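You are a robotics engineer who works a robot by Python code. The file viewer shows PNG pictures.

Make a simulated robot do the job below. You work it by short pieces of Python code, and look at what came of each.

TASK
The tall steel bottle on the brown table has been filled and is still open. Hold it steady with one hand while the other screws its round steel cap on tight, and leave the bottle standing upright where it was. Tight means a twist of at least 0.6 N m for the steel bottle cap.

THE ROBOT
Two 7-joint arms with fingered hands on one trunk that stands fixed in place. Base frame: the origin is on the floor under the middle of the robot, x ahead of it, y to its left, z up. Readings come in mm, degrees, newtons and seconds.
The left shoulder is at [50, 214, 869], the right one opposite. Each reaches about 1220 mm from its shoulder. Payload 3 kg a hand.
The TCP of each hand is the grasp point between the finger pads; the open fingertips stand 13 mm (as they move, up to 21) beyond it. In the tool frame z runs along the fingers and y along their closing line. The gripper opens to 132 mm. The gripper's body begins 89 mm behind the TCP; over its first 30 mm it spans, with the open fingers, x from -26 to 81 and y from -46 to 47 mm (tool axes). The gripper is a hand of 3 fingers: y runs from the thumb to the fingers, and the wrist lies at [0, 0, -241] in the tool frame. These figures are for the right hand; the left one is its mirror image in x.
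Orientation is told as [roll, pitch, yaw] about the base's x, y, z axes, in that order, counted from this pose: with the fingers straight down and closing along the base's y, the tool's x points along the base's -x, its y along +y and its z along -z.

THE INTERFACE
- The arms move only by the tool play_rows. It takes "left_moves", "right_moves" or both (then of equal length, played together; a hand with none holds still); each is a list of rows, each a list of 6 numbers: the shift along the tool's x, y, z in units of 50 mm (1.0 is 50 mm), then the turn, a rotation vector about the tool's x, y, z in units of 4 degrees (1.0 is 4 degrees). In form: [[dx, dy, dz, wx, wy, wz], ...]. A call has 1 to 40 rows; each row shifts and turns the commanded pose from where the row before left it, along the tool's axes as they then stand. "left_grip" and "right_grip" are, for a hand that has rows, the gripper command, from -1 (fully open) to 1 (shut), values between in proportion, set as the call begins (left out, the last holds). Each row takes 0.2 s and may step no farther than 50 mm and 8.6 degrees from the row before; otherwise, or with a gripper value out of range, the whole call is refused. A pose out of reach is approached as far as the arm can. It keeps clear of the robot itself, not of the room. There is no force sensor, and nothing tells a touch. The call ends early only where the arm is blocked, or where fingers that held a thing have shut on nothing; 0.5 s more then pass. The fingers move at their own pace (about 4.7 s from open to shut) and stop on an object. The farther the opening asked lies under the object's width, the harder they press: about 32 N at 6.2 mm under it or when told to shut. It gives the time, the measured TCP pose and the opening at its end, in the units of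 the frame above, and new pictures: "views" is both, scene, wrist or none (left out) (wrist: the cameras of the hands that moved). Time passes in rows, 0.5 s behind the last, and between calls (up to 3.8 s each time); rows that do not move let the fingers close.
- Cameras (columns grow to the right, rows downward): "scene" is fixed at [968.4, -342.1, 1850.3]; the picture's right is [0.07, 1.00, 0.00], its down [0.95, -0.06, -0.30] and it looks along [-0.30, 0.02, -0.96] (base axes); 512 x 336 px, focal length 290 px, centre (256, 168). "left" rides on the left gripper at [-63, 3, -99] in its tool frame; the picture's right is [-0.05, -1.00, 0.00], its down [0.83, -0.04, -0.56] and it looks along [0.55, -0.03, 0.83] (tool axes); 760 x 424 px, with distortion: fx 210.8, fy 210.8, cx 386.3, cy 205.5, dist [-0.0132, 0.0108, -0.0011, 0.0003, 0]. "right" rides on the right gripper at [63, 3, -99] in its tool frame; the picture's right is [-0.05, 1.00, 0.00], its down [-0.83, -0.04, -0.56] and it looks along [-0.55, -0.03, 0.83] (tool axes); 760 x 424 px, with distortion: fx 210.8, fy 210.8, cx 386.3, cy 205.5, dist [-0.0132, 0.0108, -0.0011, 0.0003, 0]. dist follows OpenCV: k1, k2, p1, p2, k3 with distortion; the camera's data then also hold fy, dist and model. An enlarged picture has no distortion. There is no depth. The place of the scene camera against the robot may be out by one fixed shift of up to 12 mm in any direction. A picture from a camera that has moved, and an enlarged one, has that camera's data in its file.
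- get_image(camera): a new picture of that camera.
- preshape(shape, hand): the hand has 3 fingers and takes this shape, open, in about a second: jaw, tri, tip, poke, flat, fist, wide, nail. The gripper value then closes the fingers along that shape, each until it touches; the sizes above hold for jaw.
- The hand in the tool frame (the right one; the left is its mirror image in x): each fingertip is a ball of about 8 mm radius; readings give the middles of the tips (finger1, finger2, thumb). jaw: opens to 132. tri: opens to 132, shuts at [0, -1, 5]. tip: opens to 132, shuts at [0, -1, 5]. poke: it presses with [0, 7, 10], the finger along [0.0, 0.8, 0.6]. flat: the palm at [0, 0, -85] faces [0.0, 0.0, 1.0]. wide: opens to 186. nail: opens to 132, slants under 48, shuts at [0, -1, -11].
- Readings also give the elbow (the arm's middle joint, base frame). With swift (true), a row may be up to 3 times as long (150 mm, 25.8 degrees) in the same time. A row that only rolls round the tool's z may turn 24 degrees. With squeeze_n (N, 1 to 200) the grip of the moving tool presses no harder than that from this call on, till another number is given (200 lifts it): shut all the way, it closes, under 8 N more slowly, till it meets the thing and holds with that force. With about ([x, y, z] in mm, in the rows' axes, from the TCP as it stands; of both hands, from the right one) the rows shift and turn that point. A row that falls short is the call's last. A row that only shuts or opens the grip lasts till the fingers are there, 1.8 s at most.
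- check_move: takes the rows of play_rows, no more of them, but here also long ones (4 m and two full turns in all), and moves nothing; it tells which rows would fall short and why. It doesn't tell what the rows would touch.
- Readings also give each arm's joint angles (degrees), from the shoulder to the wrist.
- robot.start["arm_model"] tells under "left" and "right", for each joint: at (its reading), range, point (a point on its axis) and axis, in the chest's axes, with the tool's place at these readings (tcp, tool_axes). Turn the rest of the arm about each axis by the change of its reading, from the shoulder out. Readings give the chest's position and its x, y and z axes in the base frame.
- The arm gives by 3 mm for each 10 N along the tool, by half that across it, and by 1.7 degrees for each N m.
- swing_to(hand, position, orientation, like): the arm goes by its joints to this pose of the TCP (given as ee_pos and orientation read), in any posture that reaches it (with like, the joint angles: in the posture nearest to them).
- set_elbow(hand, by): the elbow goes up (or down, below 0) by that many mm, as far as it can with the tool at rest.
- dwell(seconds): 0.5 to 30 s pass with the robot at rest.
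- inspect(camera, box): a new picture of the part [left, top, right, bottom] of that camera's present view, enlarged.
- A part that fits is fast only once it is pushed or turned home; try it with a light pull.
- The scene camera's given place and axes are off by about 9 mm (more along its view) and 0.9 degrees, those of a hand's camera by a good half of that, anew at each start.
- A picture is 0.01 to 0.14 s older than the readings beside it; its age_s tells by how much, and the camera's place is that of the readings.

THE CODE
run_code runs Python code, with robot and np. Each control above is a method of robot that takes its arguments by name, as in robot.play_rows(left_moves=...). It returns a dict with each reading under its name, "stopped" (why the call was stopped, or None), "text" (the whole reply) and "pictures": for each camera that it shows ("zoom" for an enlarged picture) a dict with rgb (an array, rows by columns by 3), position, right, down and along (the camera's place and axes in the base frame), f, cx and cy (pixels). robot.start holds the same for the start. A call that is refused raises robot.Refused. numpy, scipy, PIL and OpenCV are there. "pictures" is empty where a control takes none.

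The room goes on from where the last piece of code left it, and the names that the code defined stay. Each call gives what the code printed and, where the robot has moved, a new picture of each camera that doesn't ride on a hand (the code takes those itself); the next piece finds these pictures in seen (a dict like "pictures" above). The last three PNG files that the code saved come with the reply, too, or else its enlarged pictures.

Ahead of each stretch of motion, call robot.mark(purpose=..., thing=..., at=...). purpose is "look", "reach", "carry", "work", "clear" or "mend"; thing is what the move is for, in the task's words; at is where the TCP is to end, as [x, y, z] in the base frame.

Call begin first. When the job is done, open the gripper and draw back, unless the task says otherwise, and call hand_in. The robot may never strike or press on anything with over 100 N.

Request:
begin()

```text
The code runs in /workdir/runs/start0.
time_s: 0.0
left_ee_pos: [436.0, 7.7, 1161.6]
left_orientation: [0.0, 0.0, -20.7]
left_grip_width: 132.1
left_shape: jaw
left_fingertips: [[-11.5, 74.4, 4.3], [12.2, 74.1, 5.4], [-0.5, -74.9, 4.1]]
left_joint angles: [-27.1, 2.2, -0.6, 19.3, 1.3, 32.1, 96.7]
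left_elbow: [216.2, 121.6, 1485.7]
right_ee_pos: [416.3, -472.6, 1143.3]
right_orientation: [0.0, 0.0, -20.7]
right_grip_width: 131.8
right_shape: jaw
right_fingertips: [[11.8, 73.9, 4.8], [-11.4, 73.8, 5.7], [-0.2, -75.7, 4.0]]
right_joint angles: [33.1, 2.6, 1.5, 19.8, -3.0, 31.1, -103.0]
right_elbow: [210.1, -336.5, 1478.3]
chest position: [1.3, -0.1, 953.7]
chest axes: [[1.0, 0.0, 0.0], [0.0, 1.0, 0.0], [0.0, 0.0, 1.0]]
at 0 s; pictures: scene
```

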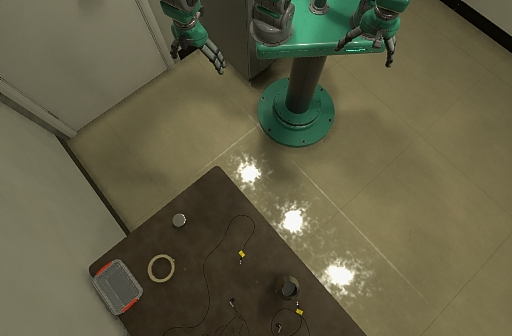

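```python
from PIL import Image
import json
print(robot.start.keys())
print(robot.start['text'])
print(robot.start['arm_model'])
s=robot.start['pictures']['scene']
print({k:v for k,v in s.items() if k!='rgb'})
def save(p,name):
    Image.fromarray(p['rgb']).save(name)
z1=robot.inspect(camera='scene',box=[256,256,326,326])
z2=robot.inspect(camera='scene',box=[150,195,210,245])
z3=robot.inspect(camera='scene',box=[70,150,380,336])
for i,z in enumerate([z1,z2,z3]):
    p=z['pictures']['zoom'];print(p['rgb'].shape,{k:v for k,v in p.items() if k!='rgb'});save(p,f'z{i}.png')
```

```text
dict_keys(['stopped', 'text', 'time_s', 'left_ee_pos', 'left_orientation', 'left_grip_width', 'left_shape', 'left_fingertips', 'left_joint angles', 'left_elbow', 'right_ee_pos', 'right_orientation', 'right_grip_width', 'right_shape', 'right_fingertips', 'right_joint angles', 'right_elbow', 'chest position', 'chest axes', 'pictures', 'arm_model'])
time_s: 0.0
left_ee_pos: [436.0, 7.7, 1161.6]
left_orientation: [0.0, 0.0, -20.7]
left_grip_width: 132.1
left_shape: jaw
left_fingertips: [[-11.5, 74.4, 4.3], [12.2, 74.1, 5.4], [-0.5, -74.9, 4.1]]
left_joint angles: [-27.1, 2.2, -0.6, 19.3, 1.3, 32.1, 96.7]
left_elbow: [216.2, 121.6, 1485.7]
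right_ee_pos: [416.3, -472.6, 1143.3]
right_orientation: [0.0, 0.0, -20.7]
right_grip_width: 131.8
right_shape: jaw
right_fingertips: [[11.8, 73.9, 4.8], [-11.4, 73.8, 5.7], [-0.2, -75.7, 4.0]]
right_joint angles: [33.1, 2.6, 1.5, 19.8, -3.0, 31.1, -103.0]
right_elbow: [210.1, -336.5, 1478.3]
chest position: [1.3, -0.1, 953.7]
chest axes: [[1.0, 0.0, 0.0], [0.0, 1.0, 0.0], [0.0, 0.0, 1.0]]
{'left': {'at': [-27.15, 2.16, -0.63, 19.3, 1.27, 32.11, 96.72], 'range': [[-141.0, 141.0], [-24.0, 37.0], [-36.0, 36.0], [-17.0, 37.0], [-164.0, 164.0], [-39.0, 39.0], [-172.0, 172.0]], 'point': [[50.0, 213.8, -85.0], [57.6, 209.8, 151.3], [72.5, 201.3, 301.8], [215.4, 121.9, 531.5], [282.3, 87.2, 539.8], [436.3, 7.2, 449.8], [436.3, 7.2, 389.8]], 'axis': [[0.0, 0.0, 1.0], [1.3689, 2.6695, 0.0], [-1.7683, 0.9068, 0.2259], [1.8336, 3.5539, 0.0875], [-0.8822, 0.4579, -0.1099], [1.382, 2.6627, -0.0003], [0.0003, 0.0, 1.0]], 'slides': [False, False, False, False, False, False, False], 'tcp': [436.2, 7.2, 208.5], 'tool_axes': [[-0.9354, 0.3536, 0.0003], [0.3536, 0.9354, -0.0001], [-0.0003, 0.0, -1.0]]}, 'right': {'at': [33.11, 2.59, 1.54, 19.76, -3.04, 31.05, -102.98], 'range': [[-141.0, 141.0], [-24.0, 37.0], [-36.0, 36.0], [-17.0, 37.0], [-164.0, 164.0], [-39.0, 39.0], [-172.0, 172.0]], 'point': [[50.0, -213.7, -85.0], [58.6, -219.4, 151.1], [74.7, -232.3, 301.2], [210.5, -336.5, 524.0], [273.4, -378.4, 528.2], [416.0, -473.5, 431.5], [416.0, -473.5, 371.5]], 'axis': [[0.0, 0.0, -1.0], [1.6387, 2.5129, 0.0], [1.6599, -1.0824, -0.2707], [2.2061, 3.3299, 0.2123], [0.8308, -0.5539, 0.0552], [1.6642, 2.4961, 0.0004], [0.0001, 0.0001, -1.0]], 'slides': [False, False, False, False, False, False, False], 'tcp': [416.1, -473.5, 190.1], 'tool_axes': [[-0.9354, 0.3537, 0.0], [0.3537, 0.9354, 0.0001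], [0.0001, 0.0001, -1.0]]}}
{'position': array([ 968.4, -342.1, 1850.3]), 'right': array([0.0663, 0.9978, 0.    ]), 'down': array([ 0.953 , -0.0634, -0.2962]), 'along': array([-0.2956,  0.0197, -0.9551]), 'f': 289.6, 'cx': 256.0, 'cy': 168.0, 'age_s': 0.107}
(336, 512, 3) {'position': array([ 968.4, -342.1, 1850.3]), 'right': array([0.0663, 0.9978, 0.    ]), 'down': array([ 0.953 , -0.0634, -0.2962]), 'along': array([-0.2956,  0.0197, -0.9551]), 'f': 1390.3, 'cx': 88.0, 'cy': -422.4, 'age_s': 0.107}
(336, 512, 3) {'position': array([ 968.4, -342.1, 1850.3]), 'right': array([0.0663, 0.9978, 0.    ]), 'down': array([ 0.953 , -0.0634, -0.2962]), 'along': array([-0.2956,  0.0197, -0.9551]), 'f': 1946.4, 'cx': 766.7, 'cy': -181.4, 'age_s': 0.107}
(336, 512, 3) {'position': array([ 968.4, -342.1, 1850.3]), 'right': array([0.0663, 0.9978, 0.    ]), 'down': array([ 0.953 , -0.0634, -0.2962]), 'along': array([-0.2956,  0.0197, -0.9551]), 'f': 478.4, 'cx': 307.2, 'cy': 58.5, 'age_s': 0.107}
at 0 s; pictures: z0.png, z1.png, z2.png
```

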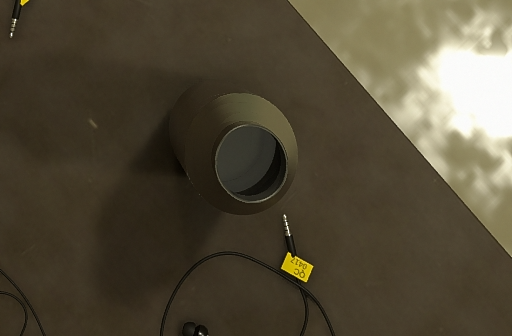

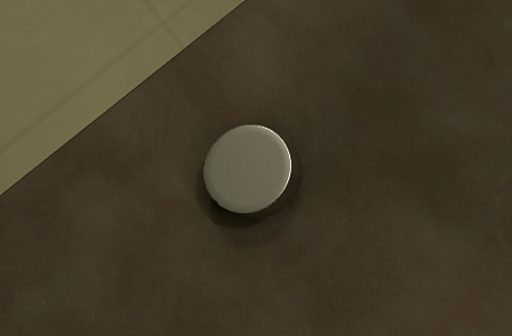

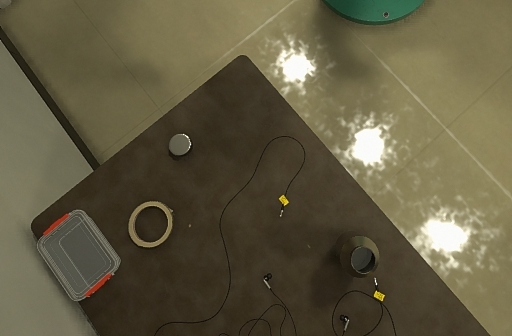

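```python
L0=robot.get_image(camera='left')['pictures']['left']
R0=robot.get_image(camera='right')['pictures']['right']
for n,p in (('L0',L0),('R0',R0)):
    print({k:v for k,v in p.items() if k!='rgb'});save(p,n+'.png')
S0=robot.get_image(camera='scene')['pictures']['scene']
Image.fromarray(S0['rgb']).resize((1536,1008),Image.LANCZOS).save('S0.png')
```

```text
{'position': array([ 495.6,  -11.5, 1261.1]), 'right': array([-0.3054, -0.9522, -0.001 ]), 'down': array([-0.7918,  0.2534,  0.5558]), 'along': array([-0.529 ,  0.1704, -0.8314]), 'f': 210.8, 'cx': 386.3, 'cy': 205.5, 'fy': 210.8, 'dist': array([-0.0132,  0.0108, -0.0011,  0.0003,  0.    ]), 'model': 'radial', 'age_s': 0.029}
{'position': array([ 358.6, -448.9, 1241.3]), 'right': array([3.999e-01, 9.165e-01, 1.000e-04]), 'down': array([ 0.762 , -0.3325,  0.5556]), 'along': array([ 0.5094, -0.2221, -0.8314]), 'f': 210.8, 'cx': 386.3, 'cy': 205.5, 'fy': 210.8, 'dist': array([-0.0132,  0.0108, -0.0011,  0.0003,  0.    ]), 'model': 'radial', 'age_s': 0.047}
at 0 s; pictures: L0.png, R0.png, S0.png
```

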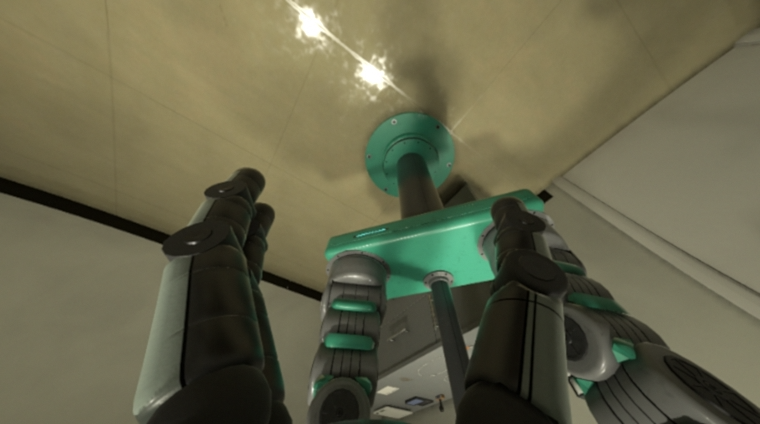

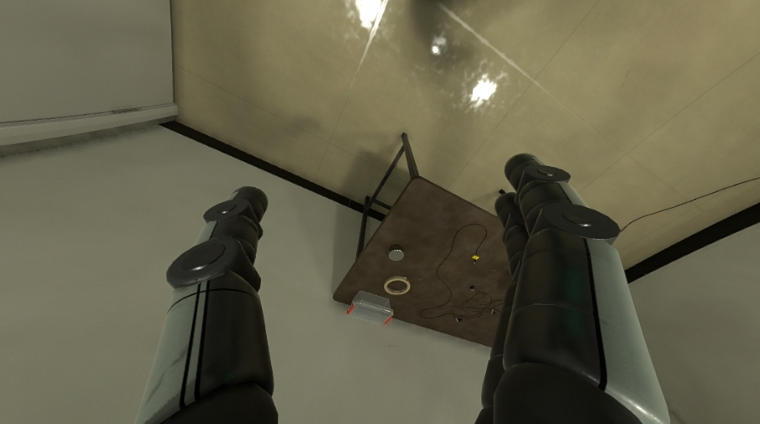

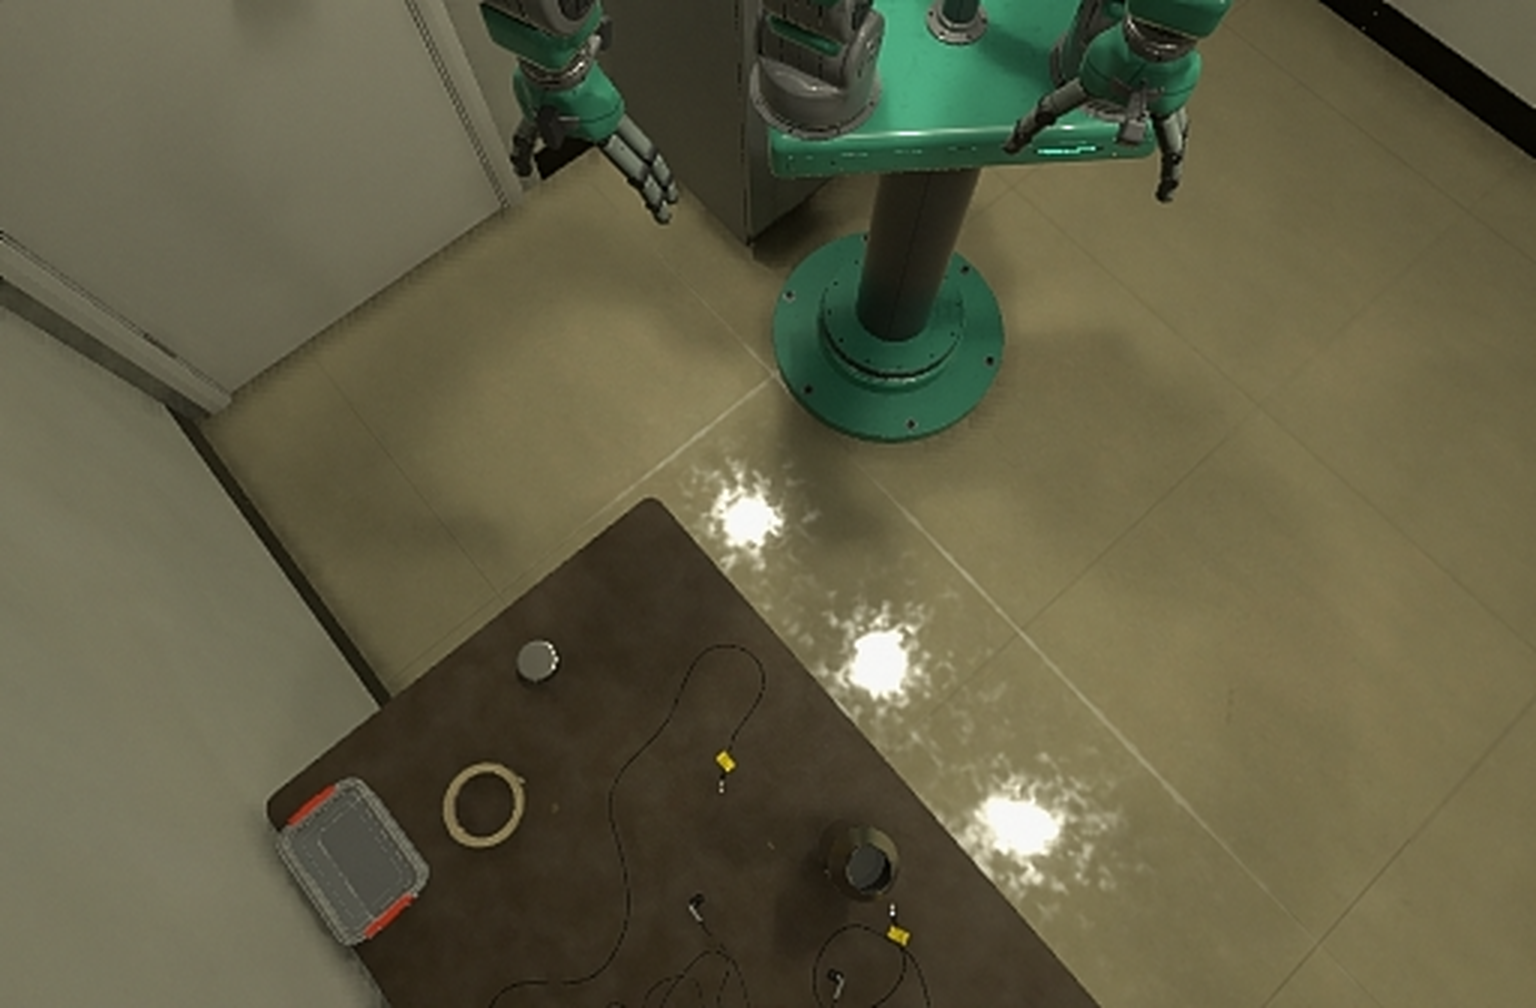

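```python
import cv2
def ray(p,u,v):
    if 'dist' in p and p.get('dist') is not None:
        K=np.array([[p['f'],0,p['cx']],[0,p.get('fy',p['f']),p['cy']],[0,0,1]])
        x,y=cv2.undistortPoints(np.array([[[u,v]]],float),K,np.array(p['dist'],float))[0,0]
    else:
        x,y=(u-p['cx'])/p['f'],(v-p['cy'])/p['f']
    d=x*np.array(p['right'])+y*np.array(p['down'])+np.array(p['along'])
    return np.array(p['position'],float),d/np.linalg.norm(d)
def tri(*rs):
    A=np.zeros((3,3));b=np.zeros(3)
    for o,d in rs:
        M=np.eye(3)-np.outer(d,d);A+=M;b+=M@o
    X=np.linalg.solve(A,b)
    return X,[np.linalg.norm(np.cross(X-o,d)) for o,d in rs]
def atz(r,z):
    o,d=r;return o+d*(z-o[2])/d[2]
def proj(p,X):
    X=np.atleast_2d(X)-p['position']
    c=np.stack([X@p['right'],X@p['down'],X@p['along']],1)
    x,y=c[:,0]/c[:,2],c[:,1]/c[:,2]
    if p.get('dist') is not None:
        k1,k2,p1,p2,k3=p['dist'];r2=x*x+y*y;f=1+k1*r2+k2*r2*r2+k3*r2**3
        x,y=x*f+2*p1*x*y+p2*(r2+2*x*x),y*f+p1*(r2+2*y*y)+2*p2*x*y
    return np.stack([x*p['f']+p['cx'],y*p.get('fy',p['f'])+p['cy']],1)
def zoom(cam,box,name=None):
    p=robot.inspect(camera=cam,box=[int(b) for b in box])['pictures']['zoom']
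    if name: save(p,name)
    return p
np.set_printoptions(precision=2,suppress=True)
Rz=zoom('right',[325,165,515,345],'a.png')
Rc=zoom('right',[365,235,430,275],'b.png')
print(Rz['rgb'].shape,Rc['f'])
for a,b in [((217,166),(417,177)),((241.5,254),(475.5,258)),((179,220),(395.5,255)),((161.3,268.5),(397,285.5))]:
    print(tri(ray(S0,*a),ray(R0,*b)))
```

```text
(422, 760, 3) 2207.6
(array([ 609.7 , -473.14,  751.58]), [np.float64(0.6496509854270849), np.float64(0.6496509854272173)])
(array([ 951.83, -392.42,  769.01]), [np.float64(0.5683483763200506), np.float64(0.5683483763201557)])
(array([ 817.96, -615.95,  785.04]), [np.float64(2.2818576824501835), np.float64(2.2818576824502665)])
(array([ 982.07, -678.19,  769.74]), [np.float64(0.44457008871341536), np.float64(0.4445700887132292)])
at 0 s; pictures: a.png, b.png
```

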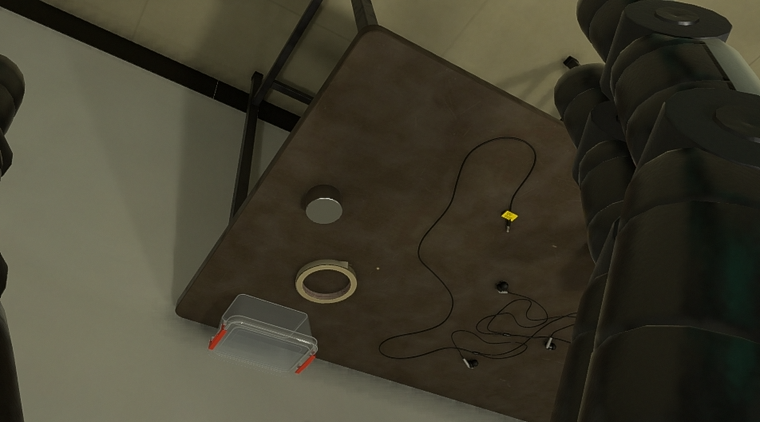

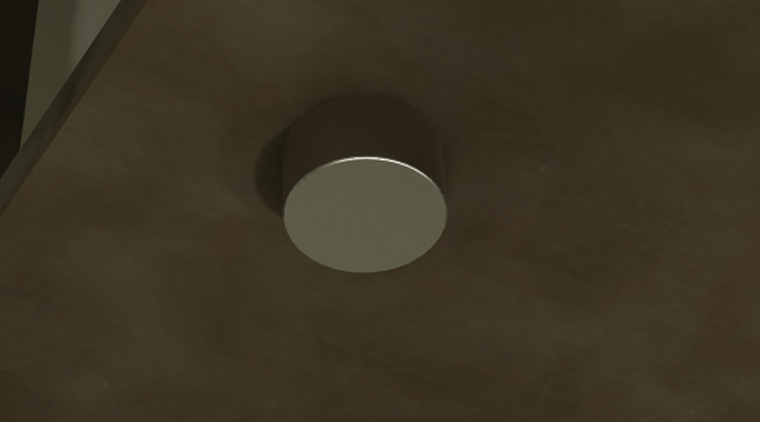

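```python
from scipy.spatial.transform import Rotation as Rot
Zb=zoom('scene',[267,264,311,310],'a.png')
print(Zb['f'])
Image.fromarray(np.clip(Zb['rgb'].astype(float)*2.2,0,255).astype(np.uint8)).resize((1536,1008),Image.BICUBIC).save('a.png')
zb=z1['pictures']['zoom']
for z in (950,980,1000,1020,1050):
    c=atz(ray(zb,251,162),z); print(z,c,np.linalg.norm(atz(ray(zb,215,162),z)-atz(ray(zb,287,162),z)))
R00=np.array([[-1,0,0],[0,1,0],[0,0,-1.]])
def Rrpy(o): return Rot.from_euler('xyz',o,degrees=True).as_matrix()@R00
def rpyR(R): return Rot.from_matrix(R@R00.T).as_euler('xyz',degrees=True)
print(Rrpy([0,0,-20.7]).T)
print(tri(ray(z2['pictures']['zoom'],247.5,169),ray(Rc,365,214.5)))
print(tri(ray(z3['pictures']['zoom'],284,200.5),ray(Rz,509.5,216)))
print(tri(ray(z3['pictures']['zoom'],190,226),ray(Rz,378,268.5)))
print(tri(ray(z3['pictures']['zoom'],309,246),ray(Rz,554,246)))
```

```text
2115.6
950 [1062.43 -250.34  950.  ] 43.186345797316676
980 [1059.3 -253.4  980. ] 41.74728062579666
1000 [1057.21 -255.44 1000.  ] 40.78790384478328
1020 [1055.12 -257.48 1020.  ] 39.82852706376991
1050 [1051.99 -260.53 1050.  ] 38.38946189224987
[[-0.94  0.35  0.  ]
 [ 0.35  0.94  0.  ]
 [ 0.    0.   -1.  ]]
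(array([ 818.77, -615.38,  786.79]), [np.float64(1.281688174632337), np.float64(1.2816881746322952)])
(array([ 951.84, -391.38,  767.13]), [np.float64(0.05849650319712241), np.float64(0.05849650319721314)])
(array([ 990.74, -595.89,  765.1 ]), [np.float64(0.6702799158107839), np.float64(0.6702799158109175)])
(array([1047.63, -342.95,  763.2 ]), [np.float64(0.5709654654719869), np.float64(0.570965465472168)])
at 0 s; pictures: a.png
```

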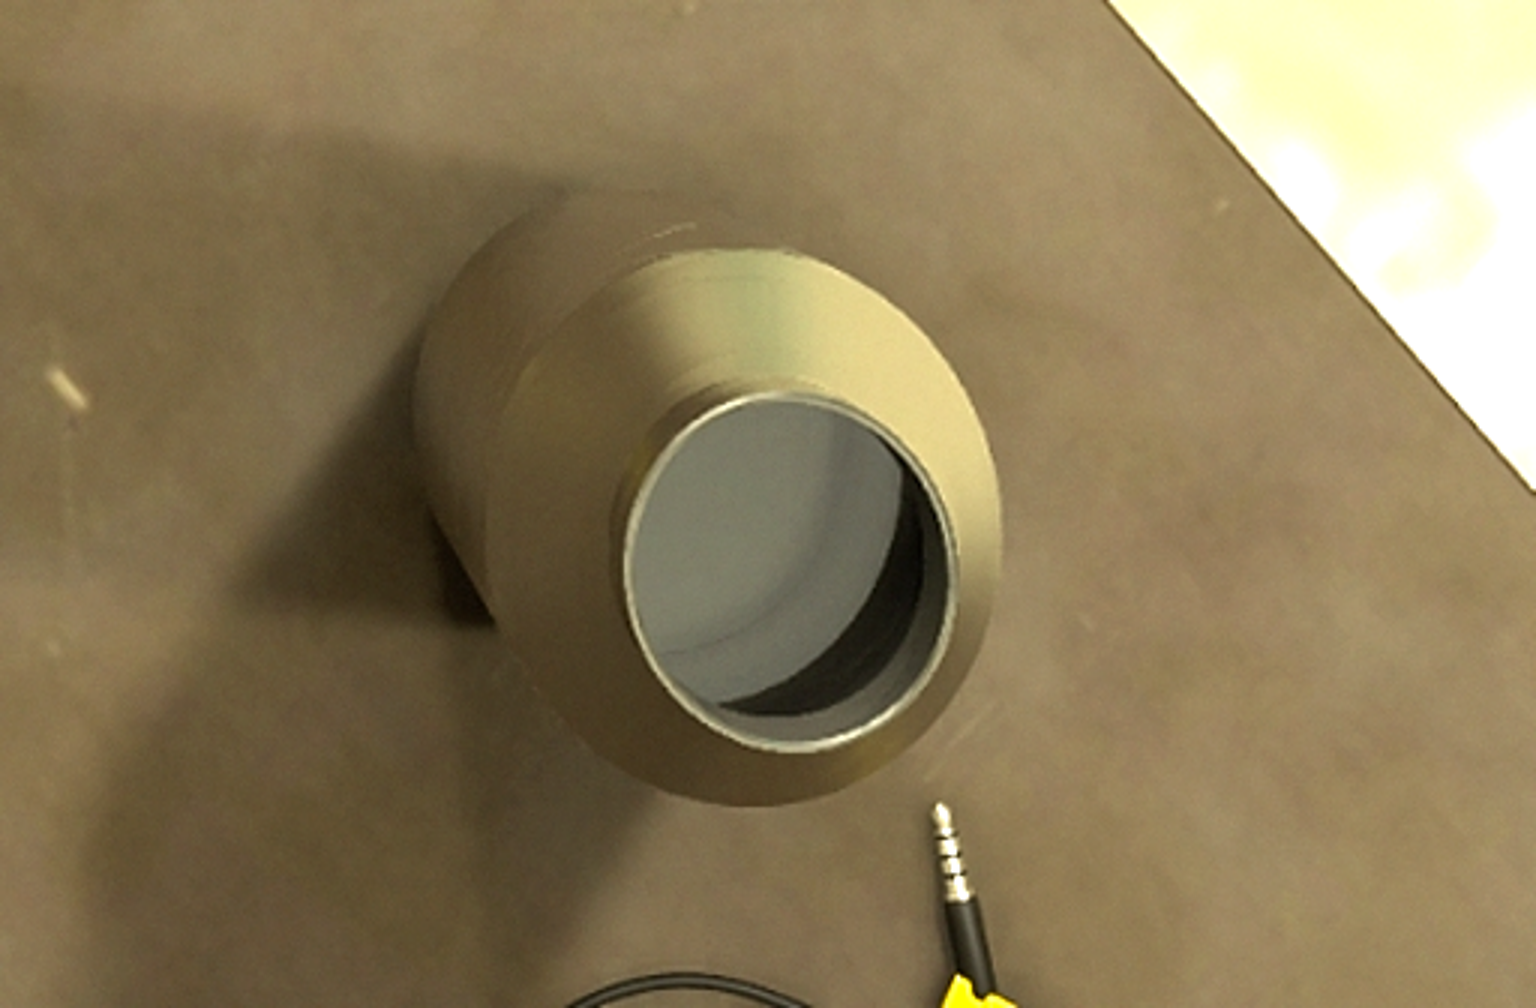

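```python
print(atz(ray(Zb,632/3,420/3),762))
for z in (920,940,960): 
    print(z,atz(ray(Zb,745/3,527/3),z),np.linalg.norm(atz(ray(Zb,488/3,527/3),z)-atz(ray(Zb,1002/3,527/3),z)))
for z in (980,1000,1020): print(z,atz(ray(Zb,792/3,572/3),z),np.linalg.norm(atz(ray(Zb,624/3,572/3),z)-atz(ray(Zb,959/3,572/3),z)))
AM=robot.start['arm_model'];CH=np.array(robot.start['chest position'])
def fk(h,q,pts=False):
    m=AM[h];R=np.eye(3);t=np.zeros(3);P=[]
    for i in range(7):
        a=np.array(m['axis'][i]);p=np.array(m['point'][i])
        P.append(R@p+t+CH)
        Ri=Rot.from_rotvec(a*np.radians(q[i]-m['at'][i])).as_matrix()
        t=R@(p-Ri@p)+t;R=R@Ri
    X=R@np.array(m['tcp'])+t+CH;RR=R@np.array(m['tool_axes']).T
    return (X,RR,np.array(P)) if pts else (X,RR)
from scipy.optimize import least_squares
def ik(h,X,R,q0=None):
    m=AM[h];lo,hi=np.array(m['range']).T
    q0=np.array(m['at'] if q0 is None else q0,float);q0=np.clip(q0,lo+.01,hi-.01)
    def f(q):
        x,r=fk(h,q);return np.r_[x-X,300*Rot.from_matrix(r@R.T).as_rotvec(),0.003*(q-q0)]
    s=least_squares(f,q0,bounds=(lo,hi));return s.x,np.linalg.norm(s.fun[:6])
ST={'r':robot.start}
def pose(h):
    r=ST['r'];return np.array(r[h+'_ee_pos'],float),Rrpy(r[h+'_orientation'])
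def row(p0,R0_,p1,R1_):
    return list(np.r_[R0_.T@(np.array(p1)-p0)/50,np.degrees(Rot.from_matrix(R0_.T@R1_).as_rotvec())/4])
def chk(h,wps):
    p,R=pose(h);rows=[]
    for p1,R1 in wps:
        rows.append(row(p,R,p1,R1));p,R=np.array(p1,float),R1
    return robot.check_move(**{h+'_moves':rows})
for X in ([1058,-255,1000],[950,-300,1000],[900,-300,1020],[850,-330,1020],[818,-615,778]):
    print(X,ik('right',np.array(X),Rrpy([0,0,-20])))
    print(chk('right',[(X,Rrpy([0,0,-20]))])['text'])
```

```text
[1059.15 -254.08  762.  ]
920 [1060.5  -252.79  920.  ] 69.89818154929031
940 [1058.52 -254.71  940.  ] 68.39547959187247
960 [1056.54 -256.63  960.  ] 66.89277763445469
980 [1060.23 -253.12  980.  ] 42.53517008371836
1000 [1058.12 -255.17 1000.  ] 41.557687144876176
1020 [1056.01 -257.21 1020.  ] 40.580204206033955
[1058, -255, 1000] (array([  1.66,  21.25,   0.33,  -1.09,  -0.29,  30.53, -72.41]), np.float64(253.80289901244984))
right hand would fall short: row 1 (row 1: joint 6 at its end (1 is at the shoulder); short by 338.0 mm and 0.0 degrees; no clear posture reaches the last pose from here)
right fingertips at the last pose, as now bent (base frame): [[1072.0, -182.0, 996.0], [1094.0, -191.0, 996.0], [1032.0, -326.0, 997.0]]
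[950, -300, 1000] (array([  4.79,  20.7 ,   0.33,  -1.09,  -0.32,  33.99, -75.54]), np.float64(171.52430286069958))
right hand would fall short: row 1 (row 1: joint 6 at its end (1 is at the shoulder); short by 209.0 mm and 0.0 degrees; no clear posture reaches the last pose from here; it does with the tool turned by [-10.0, -28.0, 0.0] degrees about the base axes)
right fingertips at the last pose, as now bent (base frame): [[964.0, -227.0, 996.0], [986.0, -236.0, 996.0], [924.0, -371.0, 997.0]]
[900, -300, 1020] (array([  5.11,  19.97,   0.32,  -1.09,  -0.35,  36.07, -75.86]), np.float64(135.74974713025972))
right hand would fall short: row 1 (row 1: joint 6 at its end (1 is at the shoulder); short by 157.0 mm and 0.0 degrees; no clear posture reaches the last pose from here; it does with the tool turned by [13.0, -27.0, 0.0] degrees about the base axes)
right fingertips at the last pose, as now bent (base frame): [[914.0, -227.0, 1016.0], [936.0, -236.0, 1016.0], [874.0, -371.0, 1017.0]]
[850, -330, 1020] (array([  7.59,  19.73,   0.32,  -1.09,  -0.37,  37.7 , -78.34]), np.float64(100.5904623107244))
right hand would fall short: row 1 (row 1: joint 6 at its end (1 is at the shoulder); short by 94.0 mm and 0.0 degrees; no clear posture reaches the last pose from here; it does with the tool turned by [6.0, -14.0, 0.0] degrees about the base axes)
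right fingertips at the last pose, as now bent (base frame): [[864.0, -257.0, 1016.0], [886.0, -266.0, 1016.0], [824.0, -401.0, 1017.0]]
[818, -615, 778] (array([ 26.93,  25.82,   0.36,  -1.09,  -0.15,  30.34, -97.65]), np.float64(139.0010673217085))
right hand would fall short: row 1 (row 1: joint 6 at its end (1 is at the shoulder); short by 83.0 mm and 0.0 degrees; no clear posture reaches the last pose from here; it does with the tool turned by [-5.0, -14.0, 0.0] degrees about the base axes)
right fingertips at the last pose, as now bent (base frame): [[832.0, -542.0, 774.0], [854.0, -550.0, 774.0], [792.0, -686.0, 775.0]]
at 0 s; pictures: scene
```

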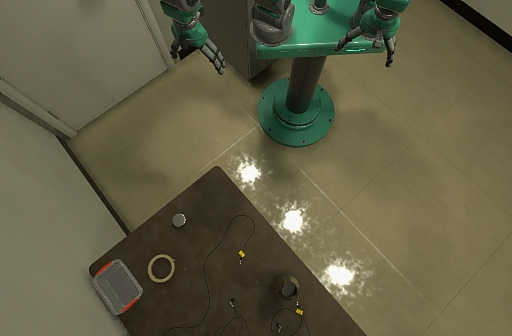

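```python
def Rside(az,tilt,flip=False):
    # tool z points along azimuth az, tilt degrees from straight down; y horizontal
    R=Rot.from_euler('z',az,degrees=True).as_matrix()@Rot.from_euler('y',-tilt,degrees=True).as_matrix()@R00
    if flip: R=R@Rot.from_euler('z',180,degrees=True).as_matrix()
    return R
print(Rside(0,90))
def c1(h,X,R):
    r=chk(h,[(X,R)]);return r['text'].split('\n')[0]
r=chk('right',[([1059,-254,880],Rside(-2.3,75))]);print(r.keys(),{k:v for k,v in r.items() if k not in('pictures',)})
for t in (60,75,90):
    print('L',t,c1('left',[1059,-254,880],Rside(-25,t)))
for t in (45,60,70,80,90):
    print('R body',t,c1('right',[1059,-254,880],Rside(-2.3,t)))
for t in (30,45,55,65,75,90):
    print('R top',t,c1('right',[1059,-254,1010],Rside(-2.3,t)))
for t in (10,15,20,30,45,60,75):
    print('R cap',t,c1('right',[818,-615,776],Rside(-27.6,t)))
```

```text
[[-0.  0.  1.]
 [ 0.  1.  0.]
 [-1.  0. -0.]]
dict_keys(['stopped', 'text', 'every row is in reach', 'right fingertips at the last pose, as now bent (base frame)', 'pictures']) {'stopped': None, 'text': 'every row is in reach\nright fingertips at the last pose, as now bent (base frame): [[1064.0, -181.0, 868.0], [1070.0, -181.0, 891.0], [1060.0, -330.0, 880.0]]', 'every row is in reach': '', 'right fingertips at the last pose, as now bent (base frame)': [[1064.0, -181.0, 868.0], [1070.0, -181.0, 891.0], [1060.0, -330.0, 880.0]]}
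L 60 left hand would fall short: row 1 (row 1: the arm can't take that pose from this posture; short by 77.0 mm and 6.0 degrees; no clear posture reaches the last pose from here)
L 75 left hand would fall short: row 1 (row 1: the arm can't take that pose from this posture; short by 32.0 mm and 3.0 degrees; no clear posture reaches the last pose from here)
L 90 left hand would fall short: row 1 (row 1: the arm can't take that pose from this posture; short by 24.0 mm and 3.0 degrees; no clear posture reaches the last pose from here)
R body 45 every row is in reach
R body 60 every row is in reach
R body 70 every row is in reach
R body 80 every row is in reach
R body 90 every row is in reach
R top 30 right hand would fall short: row 1 (row 1: the arm can't take that pose from this posture; short by 157.0 mm and 8.0 degrees; no clear posture reaches the last pose from here; it does with the tool turned by [-1.0, -30.0, 0.0] degrees about the base axes)
R top 45 right hand would fall short: row 1 (row 1: the arm can't take that pose from this posture; short by 36.0 mm and 3.0 degrees; no clear posture reaches the last pose from here; it does with the tool turned by [7.0, -11.0, 7.0] degrees about the base axes)
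R top 55 every row is in reach
R top 65 every row is in reach
R top 75 every row is in reach
R top 90 every row is in reach
R cap 10 right hand would fall short: row 1 (row 1: the arm can't take that pose from this posture; short by 9.0 mm and 0.0 degrees; no clear posture reaches the last pose from here; it does with the tool turned by [4.0, -14.0, 2.0] degrees about the base axes)
R cap 15 every row is in reach
R cap 20 every row is in reach
R cap 30 every row is in reach
R cap 45 every row is in reach
R cap 60 every row is in reach
R cap 75 every row is in reach
at 0 s; pictures: scene
```

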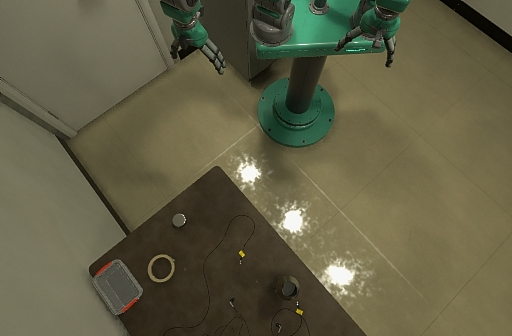

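```python
def Rx(a):a=np.radians(a);c,s=np.cos(a),np.sin(a);return np.array([[1,0,0],[0,c,-s],[0,s,c]])
def Ry(a):a=np.radians(a);c,s=np.cos(a),np.sin(a);return np.array([[c,0,s],[0,1,0],[-s,0,c]])
def Rz_(a):a=np.radians(a);c,s=np.cos(a),np.sin(a);return np.array([[c,-s,0],[s,c,0],[0,0,1]])
def fk(h,q,pts=False):
    sg=1 if h=='left' else -1
    p=CH+np.array([50,213.75*sg,-85.]);R=Rz_(sg*q[0]);P=[p.copy()];d=76.
    def go(l):
        nonlocal p
        p=p+R[:,2]*l;P.append(p.copy())
    go(84.5)
    for i in range(3): R=R@Ry(q[1]);go(d)
    for i in range(2): R=R@Rx(-sg*q[2]);go(d)
    for i in range(4): R=R@Ry(q[3]);go(d)
    R=R@Rz_(-sg*q[4]);go(65)
    for i in range(3): R=R@Ry(q[5]);go(d if i<2 else 60)
    R=R@Rz_(-sg*q[6]+sg*90);go(181.3)
    return (p,R,np.array(P)) if pts else (p,R)
for h in ('left','right'):
    X,R,P=fk(h,AM[h]['at'],True)
    print(X-CH-AM[h]['tcp'],(R.T-AM[h]['tool_axes']).ravel()); print(P[[3,5,9,10,13,14]]-CH-np.array(AM[h]['point'])[1:])
# max left reach
from scipy.optimize import minimize
for z in (860,880,900,920,940):
    def f(q): return -fk('left',[0,q[0],0,q[1],0,q[2],0])[0][0]
    s=minimize(f,[33,0,0],bounds=[(-24,37),(-17,37),(-39,39)],constraints={'type':'eq','fun':lambda q:fk('left',[0,q[0],0,q[1],0,q[2],0])[0][2]-z})
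    print(z,-s.fun-51.3,s.x,180-s.x@[3,4,3])
print(np.hypot(1059-51.3,-254-213.7))
for h in ('left','right'):
    p,R=pose(h)
    print(h,proj(S0,np.array(robot.start[h+'_fingertips'])@R.T+p))
print(proj(S0,[[0,0,0],[51.3,-213.8,868.7]]))
Za=zoom('scene',[160,25,240,80],'a.png');Zl=zoom('scene',[325,20,405,75],'b.png');Zc=zoom('scene',[245,70,350,150],'c.png')
for h,Z in (('left',Zl),('right',Za)):
    p,R=pose(h)
    print(h,proj(Z,np.array(robot.start[h+'_fingertips'])@R.T+p),8*Z['f']/830)
print(proj(Zc,[[0,0,0],[0,0,25]]))
```

```text
[ 0.63 -0.32  0.93] [ 0.  0. -0.  0. -0. -0.  0. -0.  0.]
[[ 0.04  0.03 -0.07]
 [ 0.03 -0.04  0.45]
 [ 0.54 -0.31  1.17]
 [ 0.69 -0.4   1.23]
 [ 0.6  -0.31  0.93]
 [ 0.58 -0.31  0.93]]
[ 0.62 -0.46  1.  ] [ 1.87 -0.71  0.   -0.71 -1.87 -0.    0.   -0.    0.  ]
[[ 0.02  0.03  0.01]
 [ 0.02 -0.01  0.49]
 [ 0.42 -0.34  1.22]
 [ 0.65 -0.54  1.23]
 [ 0.59 -0.46  0.9 ]
 [ 0.63 -0.46  0.9 ]]
860 1087.6013778483484 [35.64 -2.71  0.65] 81.94461632406914
880 1090.1654929825365 [35.26 -2.69  0.65] 83.02731687145358
900 1092.3475389295738 [34.87 -2.66  0.64] 84.10693967500487
920 1094.1501096470408 [34.49 -2.64  0.64] 85.18384595576421
940 1095.5753701554993 [34.1  -2.61  0.63] 86.25807032669829
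1110.9467043922496
left [[391.34  64.03]
 [392.38  57.49]
 [340.18  48.06]]
right [[223.95  65.19]
 [221.35  71.95]
 [174.1   55.71]]
[[294.96 112.26]
 [272.07  26.59]]
left [[417.06 268.83]
 [423.41 228.86]
 [104.45 171.27]] 17.05542168674699
right [[402.28 245.39]
 [386.38 286.69]
 [ 97.66 187.46]] 17.05542168674699
[[245.34 177.47]
 [247.26 170.3 ]]
at 0 s; pictures: a.png, b.png, c.png
```

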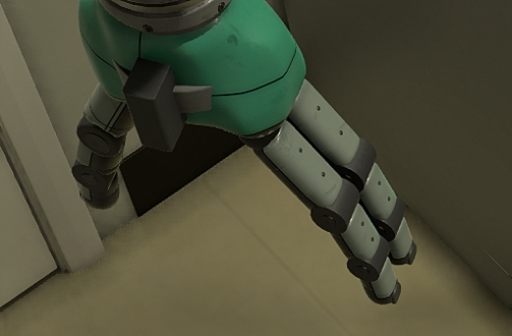

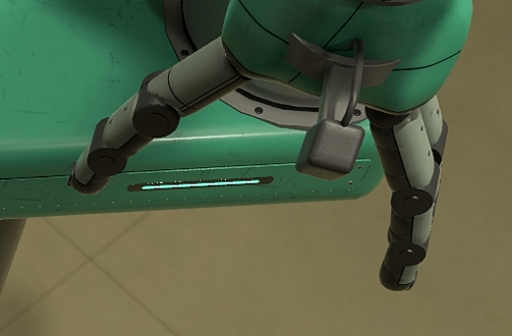

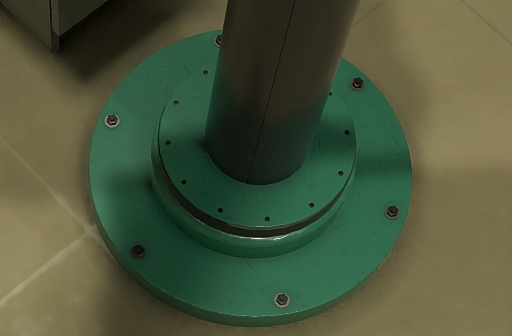

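```python
def fk(h,q,pts=False):
    sg=1 if h=='left' else -1
    p=CH+np.array([50,213.75*sg,-85.]);R=Rz_(sg*q[0]);P=[p.copy()];d=75.8
    def go(l):
        nonlocal p
        p=p+R[:,2]*l;P.append(p.copy())
    go(84.8)
    for i in range(3): R=R@Ry(q[1]);go(d)
    for i in range(2): R=R@Rx(-sg*q[2]);go(d)
    for i in range(4): R=R@Ry(q[3]);go(d)
    R=R@Rz_(-sg*q[4]);go(65.3)
    for i in range(3): R=R@Ry(q[5]);go(d if i<2 else 60)
    R=R@Rz_(-sg*q[6]+90);go(181.3)
    return (p,R,np.array(P)) if pts else (p,R)
def corr(p,x):
    q=dict(p);Rm=Rot.from_rotvec(np.radians(x[3:6])).as_matrix()
    q['position']=np.array(p['position'])+x[:3]
    for k in('right','down','along'):q[k]=Rm@np.array(p[k])
    return q
tipsW={h:np.array(robot.start[h+'_fingertips'])@pose(h)[1].T+pose(h)[0] for h in('left','right')}
Z3=z3['pictures']['zoom'];Z2=z2['pictures']['zoom']
pairs=[(Z2,(247.5,169),Rc,(365,214.5)),(Z3,(284,200.5),Rz,(509.5,216)),(Z3,(190,226),Rz,(378,268.5)),(Z3,(309,246),Rz,(554,246))]
def res(x):
    r=[x[:3]/[5,5,9],x[3:6]/0.55,x[6:9]/3,x[9:12]/0.3]
    r.append(((proj(corr(Za,x),tipsW['right'])-[[401,250],[383,289],[99,191]])/2.5).ravel())
    r.append(((proj(corr(Zl,x),tipsW['left'][[0,2]])-[[399,273],[88,178]])/2.5).ravel())
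    r.append(((proj(corr(Zc,x),[0,0,35])-[[249,165]])/[2,5]).ravel())
    for a,u,b,v in pairs: r.append([tri(ray(corr(a,x),*u),ray(corr(b,x[6:]),*v))[1][0]/0.7])
    return np.concatenate(r)
s=least_squares(res,np.zeros(12));xs=s.x;print(xs,s.fun)
for a,u,b,v in pairs: print(tri(ray(corr(a,xs),*u),ray(corr(b,xs[6:]),*v)))
for z in (760,770):print(atz(ray(corr(Zb,xs),632/3,420/3),z))
for z in (980,1000,1020): print(z,atz(ray(corr(Zb,xs),792/3,572/3),z))
for uv in [(217,165),(367,336),(88,268),(128,336),(241,215),(254,225),(226,232),(204,265),(297,303)]: print(uv,atz(ray(corr(S0,xs),*uv),762))
for d in (0,10,15,20,25):
    a=np.radians(-24.9);print(d,c1('left',[1059-d*np.cos(a),-254-d*np.sin(a),905],Rside(-24.9,84.3)))
```

```text
[ 4.55  5.68 13.3  -0.15 -0.17  0.13  0.79  0.8  -0.91  0.08  0.01 -0.04] [ 0.91  1.14  1.48 -0.27 -0.31  0.24  0.26  0.27 -0.3   0.27  0.03 -0.12
 -0.75 -0.29  0.15  0.41  0.24  0.39 -0.14  0.2   1.16 -0.44 -0.75  0.04
  0.54  0.02  0.04  0.41]
(array([ 824.52, -617.  ,  780.64]), [np.float64(0.3769564989867729), np.float64(0.37695649898709066)])
(array([ 959.48, -389.56,  760.7 ]), [np.float64(0.017406573459189556), np.float64(0.017406573459117485)])
(array([ 999.64, -597.38,  757.75]), [np.float64(0.026405401115434386), np.float64(0.026405401115651986)])
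(array([1057.01, -340.29,  756.34]), [np.float64(0.2879370129842878), np.float64(0.2879370129842895)])
[1068.06 -249.83  760.  ]
[1067.19 -250.62  770.  ]
980 [1068.61 -248.18  980.  ]
1000 [1066.45 -250.18 1000.  ]
1020 [1064.28 -252.17 1020.  ]
(217, 165) [ 612.97 -471.97  762.  ]
(367, 336) [1251.68   18.45  762.  ]
(88, 268) [ 972.41 -945.51  762.  ]
(128, 336) [1200.45 -787.34  762.  ]
(241, 215) [ 817.85 -386.07  762.  ]
(254, 225) [ 858.34 -339.21  762.  ]
(226, 232) [ 877.31 -444.96  762.  ]
(204, 265) [ 988.89 -528.17  762.  ]
(297, 303) [1135.2 -206.5  762. ]
0 left hand would fall short: row 1 (row 1: the arm can't take that pose from this posture; short by 22.0 mm and 2.0 degrees; no clear posture reaches the last pose from here)
10 left hand would fall short: row 1 (row 1: the arm can't take that pose from this posture; short by 11.0 mm and 1.0 degrees; no clear posture reaches the last pose from here)
15 left hand would fall short: row 1 (row 1: the arm can't take that pose from this posture; short by 6.0 mm and 1.0 degrees; no clear posture reaches the last pose from here)
20 every row is in reach
25 every row is in reach
at 0 s; pictures: scene
```

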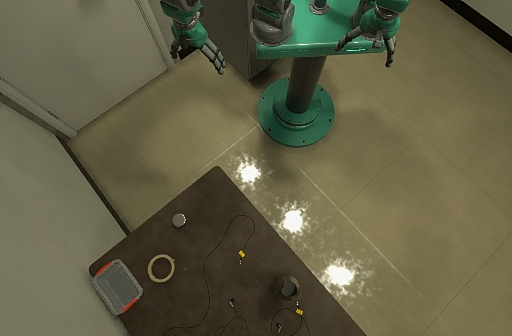

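```python
Rcc=corr(Rc,xs[6:])
capT=np.array([824.5,-617,780.6])
e=atz(ray(Rcc,365,157),capT[2]);print('near edge',e,np.linalg.norm(e-capT),'diam',np.linalg.norm(atz(ray(Rcc,283.5,214.5),capT[2])-atz(ray(Rcc,447,214.5),capT[2])))
print(tri(ray(Rcc,364,92),(e,np.array([0,0,1.]))))
for zt in (1000,1020,1040):
  for t in (48,50,52,54,56,58):
    R=Rside(-2,t);X=np.array([1068,-250,zt])-12.5*R[:,2]
    q,err=ik('right',X,R,[2,25,0,2,0,15,-90]);print(zt,t,q,round(err,1),c1('right',X,R)[:130] if err<12 else '')
for az in (-20,-10,0):
    R=Rside(az,54);X=np.array([824,-617,775])-12.5*R[:,2];print(az,ik('right',X,R),c1('right',X,R))
for S in ([700,-30],[720,30],[740,80],[750,140]):
    az=np.degrees(np.arctan2(S[1]+214,S[0]-51))
    print(S,az,ik('right',np.r_[S,915],Rside(az,80),[0,15,0,25,0,-15,-90]),ik('left',np.r_[S,1020],Rside(45,0)),ik('left',np.r_[S,1070],Rside(45,0)))
```

```text
near edge [ 802.44 -608.39  780.6 ] 23.678180946942422 diam 48.64095442446885
(array([ 802.57, -608.03,  753.83]), [np.float64(0.38550634142871054), np.float64(0.38550634142884793)])
1000 48 [  2.05  28.25   0.    -4.33   0.04  21.32 -90.05] 5.1 right hand would fall short: row 1 (row 1: the arm can't take that pose from this posture; short by 12.0 mm and 1.0 degrees; no cl
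1000 50 [  2.04  26.81   0.01  -1.66   0.05  18.73 -90.06] 0.0 every row is in reach
1000 52 [  2.04  25.     0.01   1.73   0.05  15.36 -90.07] 0.0 every row is in reach
1000 54 [  2.04  24.     0.01   3.78   0.06  12.96 -90.08] 0.0 every row is in reach
1000 56 [  2.05  23.27   0.     5.37   0.08  10.9  -90.09] 0.0 every row is in reach
1000 58 [  2.05  22.71  -0.     6.71   0.09   9.01 -90.11] 0.0 every row is in reach
1020 48 [  2.05  27.79   0.    -4.32   0.04  21.62 -90.05] 9.0 right hand would fall short: row 1 (row 1: the arm can't take that pose from this posture; short by 21.0 mm and 2.0 degrees; no cl
1020 50 [  2.05  27.88   0.    -4.28   0.04  21.07 -90.05] 2.3 right hand would fall short: row 1 (row 1: the arm can't take that pose from this posture; short by 5.0 mm and 0.0 degrees; no cle
1020 52 [  2.04  25.45   0.01   0.12   0.05  17.07 -90.07] 0.0 every row is in reach
1020 54 [  2.04  24.13   0.01   2.69   0.06  14.29 -90.08] 0.0 every row is in reach
1020 56 [  2.04  23.26   0.01   4.51   0.07  12.06 -90.09] 0.0 every row is in reach
1020 58 [  2.05  22.62   0.     5.98   0.08  10.08 -90.1 ] 0.0 every row is in reach
1040 48 [  2.05  27.33   0.    -4.32   0.04  21.91 -90.05] 13.2 
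1040 50 [  2.05  27.42   0.    -4.27   0.04  21.36 -90.05] 6.5 right hand would fall short: row 1 (row 1: the arm can't take that pose from this posture; short by 14.0 mm and 1.0 degrees; no cl
1040 52 [  2.04  27.04   0.    -3.42   0.05  20.19 -90.06] 0.0 every row is in reach
1040 54 [  2.04  24.48   0.01   1.24   0.05  15.87 -90.07] 0.0 every row is in reach
1040 56 [  2.04  23.38   0.01   3.44   0.06  13.36 -90.08] 0.0 every row is in reach
1040 58 [  2.04  22.61   0.01   5.11   0.08  11.24 -90.09] 0.0 every row is in reach
-20 (array([ 24.5 ,  19.99,   6.6 ,  21.15, -27.87,  -6.41, -78.31]), np.float64(0.000397073109121976)) every row is in reach
-10 (array([ -13.61,   22.06,   36.  ,   10.26,   37.31,    9.35, -172.  ]), np.float64(16.951437514532994)) right hand would fall short: row 1 (row 1: joint 3, 7 at its end (1 is at the shoulder); short by 23.0 mm and 3.0 degrees; another posture of the arm reaches the last pose)
0 (array([ -13.94,   27.1 ,   36.  ,    5.31,   46.09,   17.53, -172.  ]), np.float64(20.98443590756851)) every row is in reach
[700, -30] 15.828727808223016 (array([-15.81,  11.89,   0.01,  37.  ,  -0.03, -27.73, -90.02]), np.float64(8.987223486268583)) (array([-25.96,  16.7 ,   3.37,   7.4 ,  -4.39,  33.36, 155.02]), np.float64(0.00011775783983445867)) (array([-29.14,  17.53,   4.94,   3.6 ,  -6.47,  37.48, 153.78]), np.float64(0.00011468197578851596))
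[720, 30] 20.03809945475552 (array([-20.03,  12.68,   0.15,  35.39,  -0.16, -26.54, -90.24]), np.float64(4.4280864617344364e-05)) (array([-23.25,  16.76,   4.93,   7.19,  -6.39,  33.49, 149.47]), np.float64(0.00010567395711657937)) (array([-26.32,  17.67,   6.3 ,   3.24,  -8.21,  37.71, 147.94]), np.float64(0.00010206945058228984))
[740, 80] 23.108202855832026 (array([-22.93,  13.66,  -1.02,  33.23,   0.91, -24.63, -88.54]), np.float64(4.6785219317753215e-05)) (array([-22.3 ,  17.52,   6.96,   5.82,  -8.63,  34.4 , 144.19]), np.float64(9.454869460813382e-05)) (array([-24.02,  18.8 ,   7.42,   1.35,  -9.16,  39.  , 142.38]), np.float64(0.000113827155366923))
[750, 140] 26.859376222636484 (array([-25.95,  14.65,  -2.68,  31.16,   2.25, -22.85, -86.53]), np.float64(4.980885206316748e-05)) (array([-19.98,  17.7 ,   8.53,   5.33, -10.46,  34.7 , 138.62]), np.float64(8.323353293339539e-05)) (array([-17.73,  18.85,   6.68,   1.38,  -8.22,  39.  , 137.78]), np.float64(0.00023968862617240112))
at 0 s; pictures: scene
```

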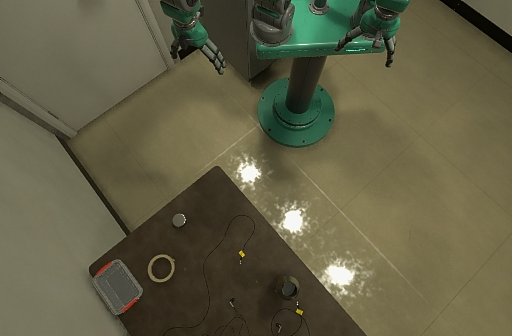

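```python
from PIL import ImageDraw
def tipsw(h):
    p,R=pose(h);return np.array(ST['r'][h+'_fingertips'])@R.T+p
def sph(p,C,r,n=60):
    d=C-p['position'];D=np.linalg.norm(d);d/=D
    a=np.cross(d,[.3,.5,.8]);a/=np.linalg.norm(a);b=np.cross(d,a)
    t=np.linspace(0,2*np.pi,n);rr=r*np.sqrt(1-r*r/D/D)
    return C-d*r*r/D+rr*(np.outer(np.cos(t),a)+np.outer(np.sin(t),b))
def circ(C,r,n=72):
    t=np.linspace(0,2*np.pi,n);return np.array(C)+r*np.stack([np.cos(t),np.sin(t),0*t],1)
def show(p,name,curves=(),sc=2,gam=0.6):
    im=(255*(p['rgb']/255.)**gam).astype(np.uint8)
    im=Image.fromarray(im).resize((im.shape[1]*sc,im.shape[0]*sc),Image.BICUBIC);d=ImageDraw.Draw(im)
    for c in curves:
        for u,v in proj(p,c)*sc: d.ellipse([u-1,v-1,u+1,v+1],fill=(255,0,0))
    im.save(name)
T0a=zoom('right',[190,170,310,237]);T0b=zoom('right',[455,140,595,218])
tw0=tipsw('right');P0=pose('right')
show(T0a,'a.png',[sph(T0a,c,8) for c in tw0]);show(T0b,'b.png',[sph(T0b,c,8) for c in tw0])
```

```text
at 0 s; pictures: a.png, b.png
```

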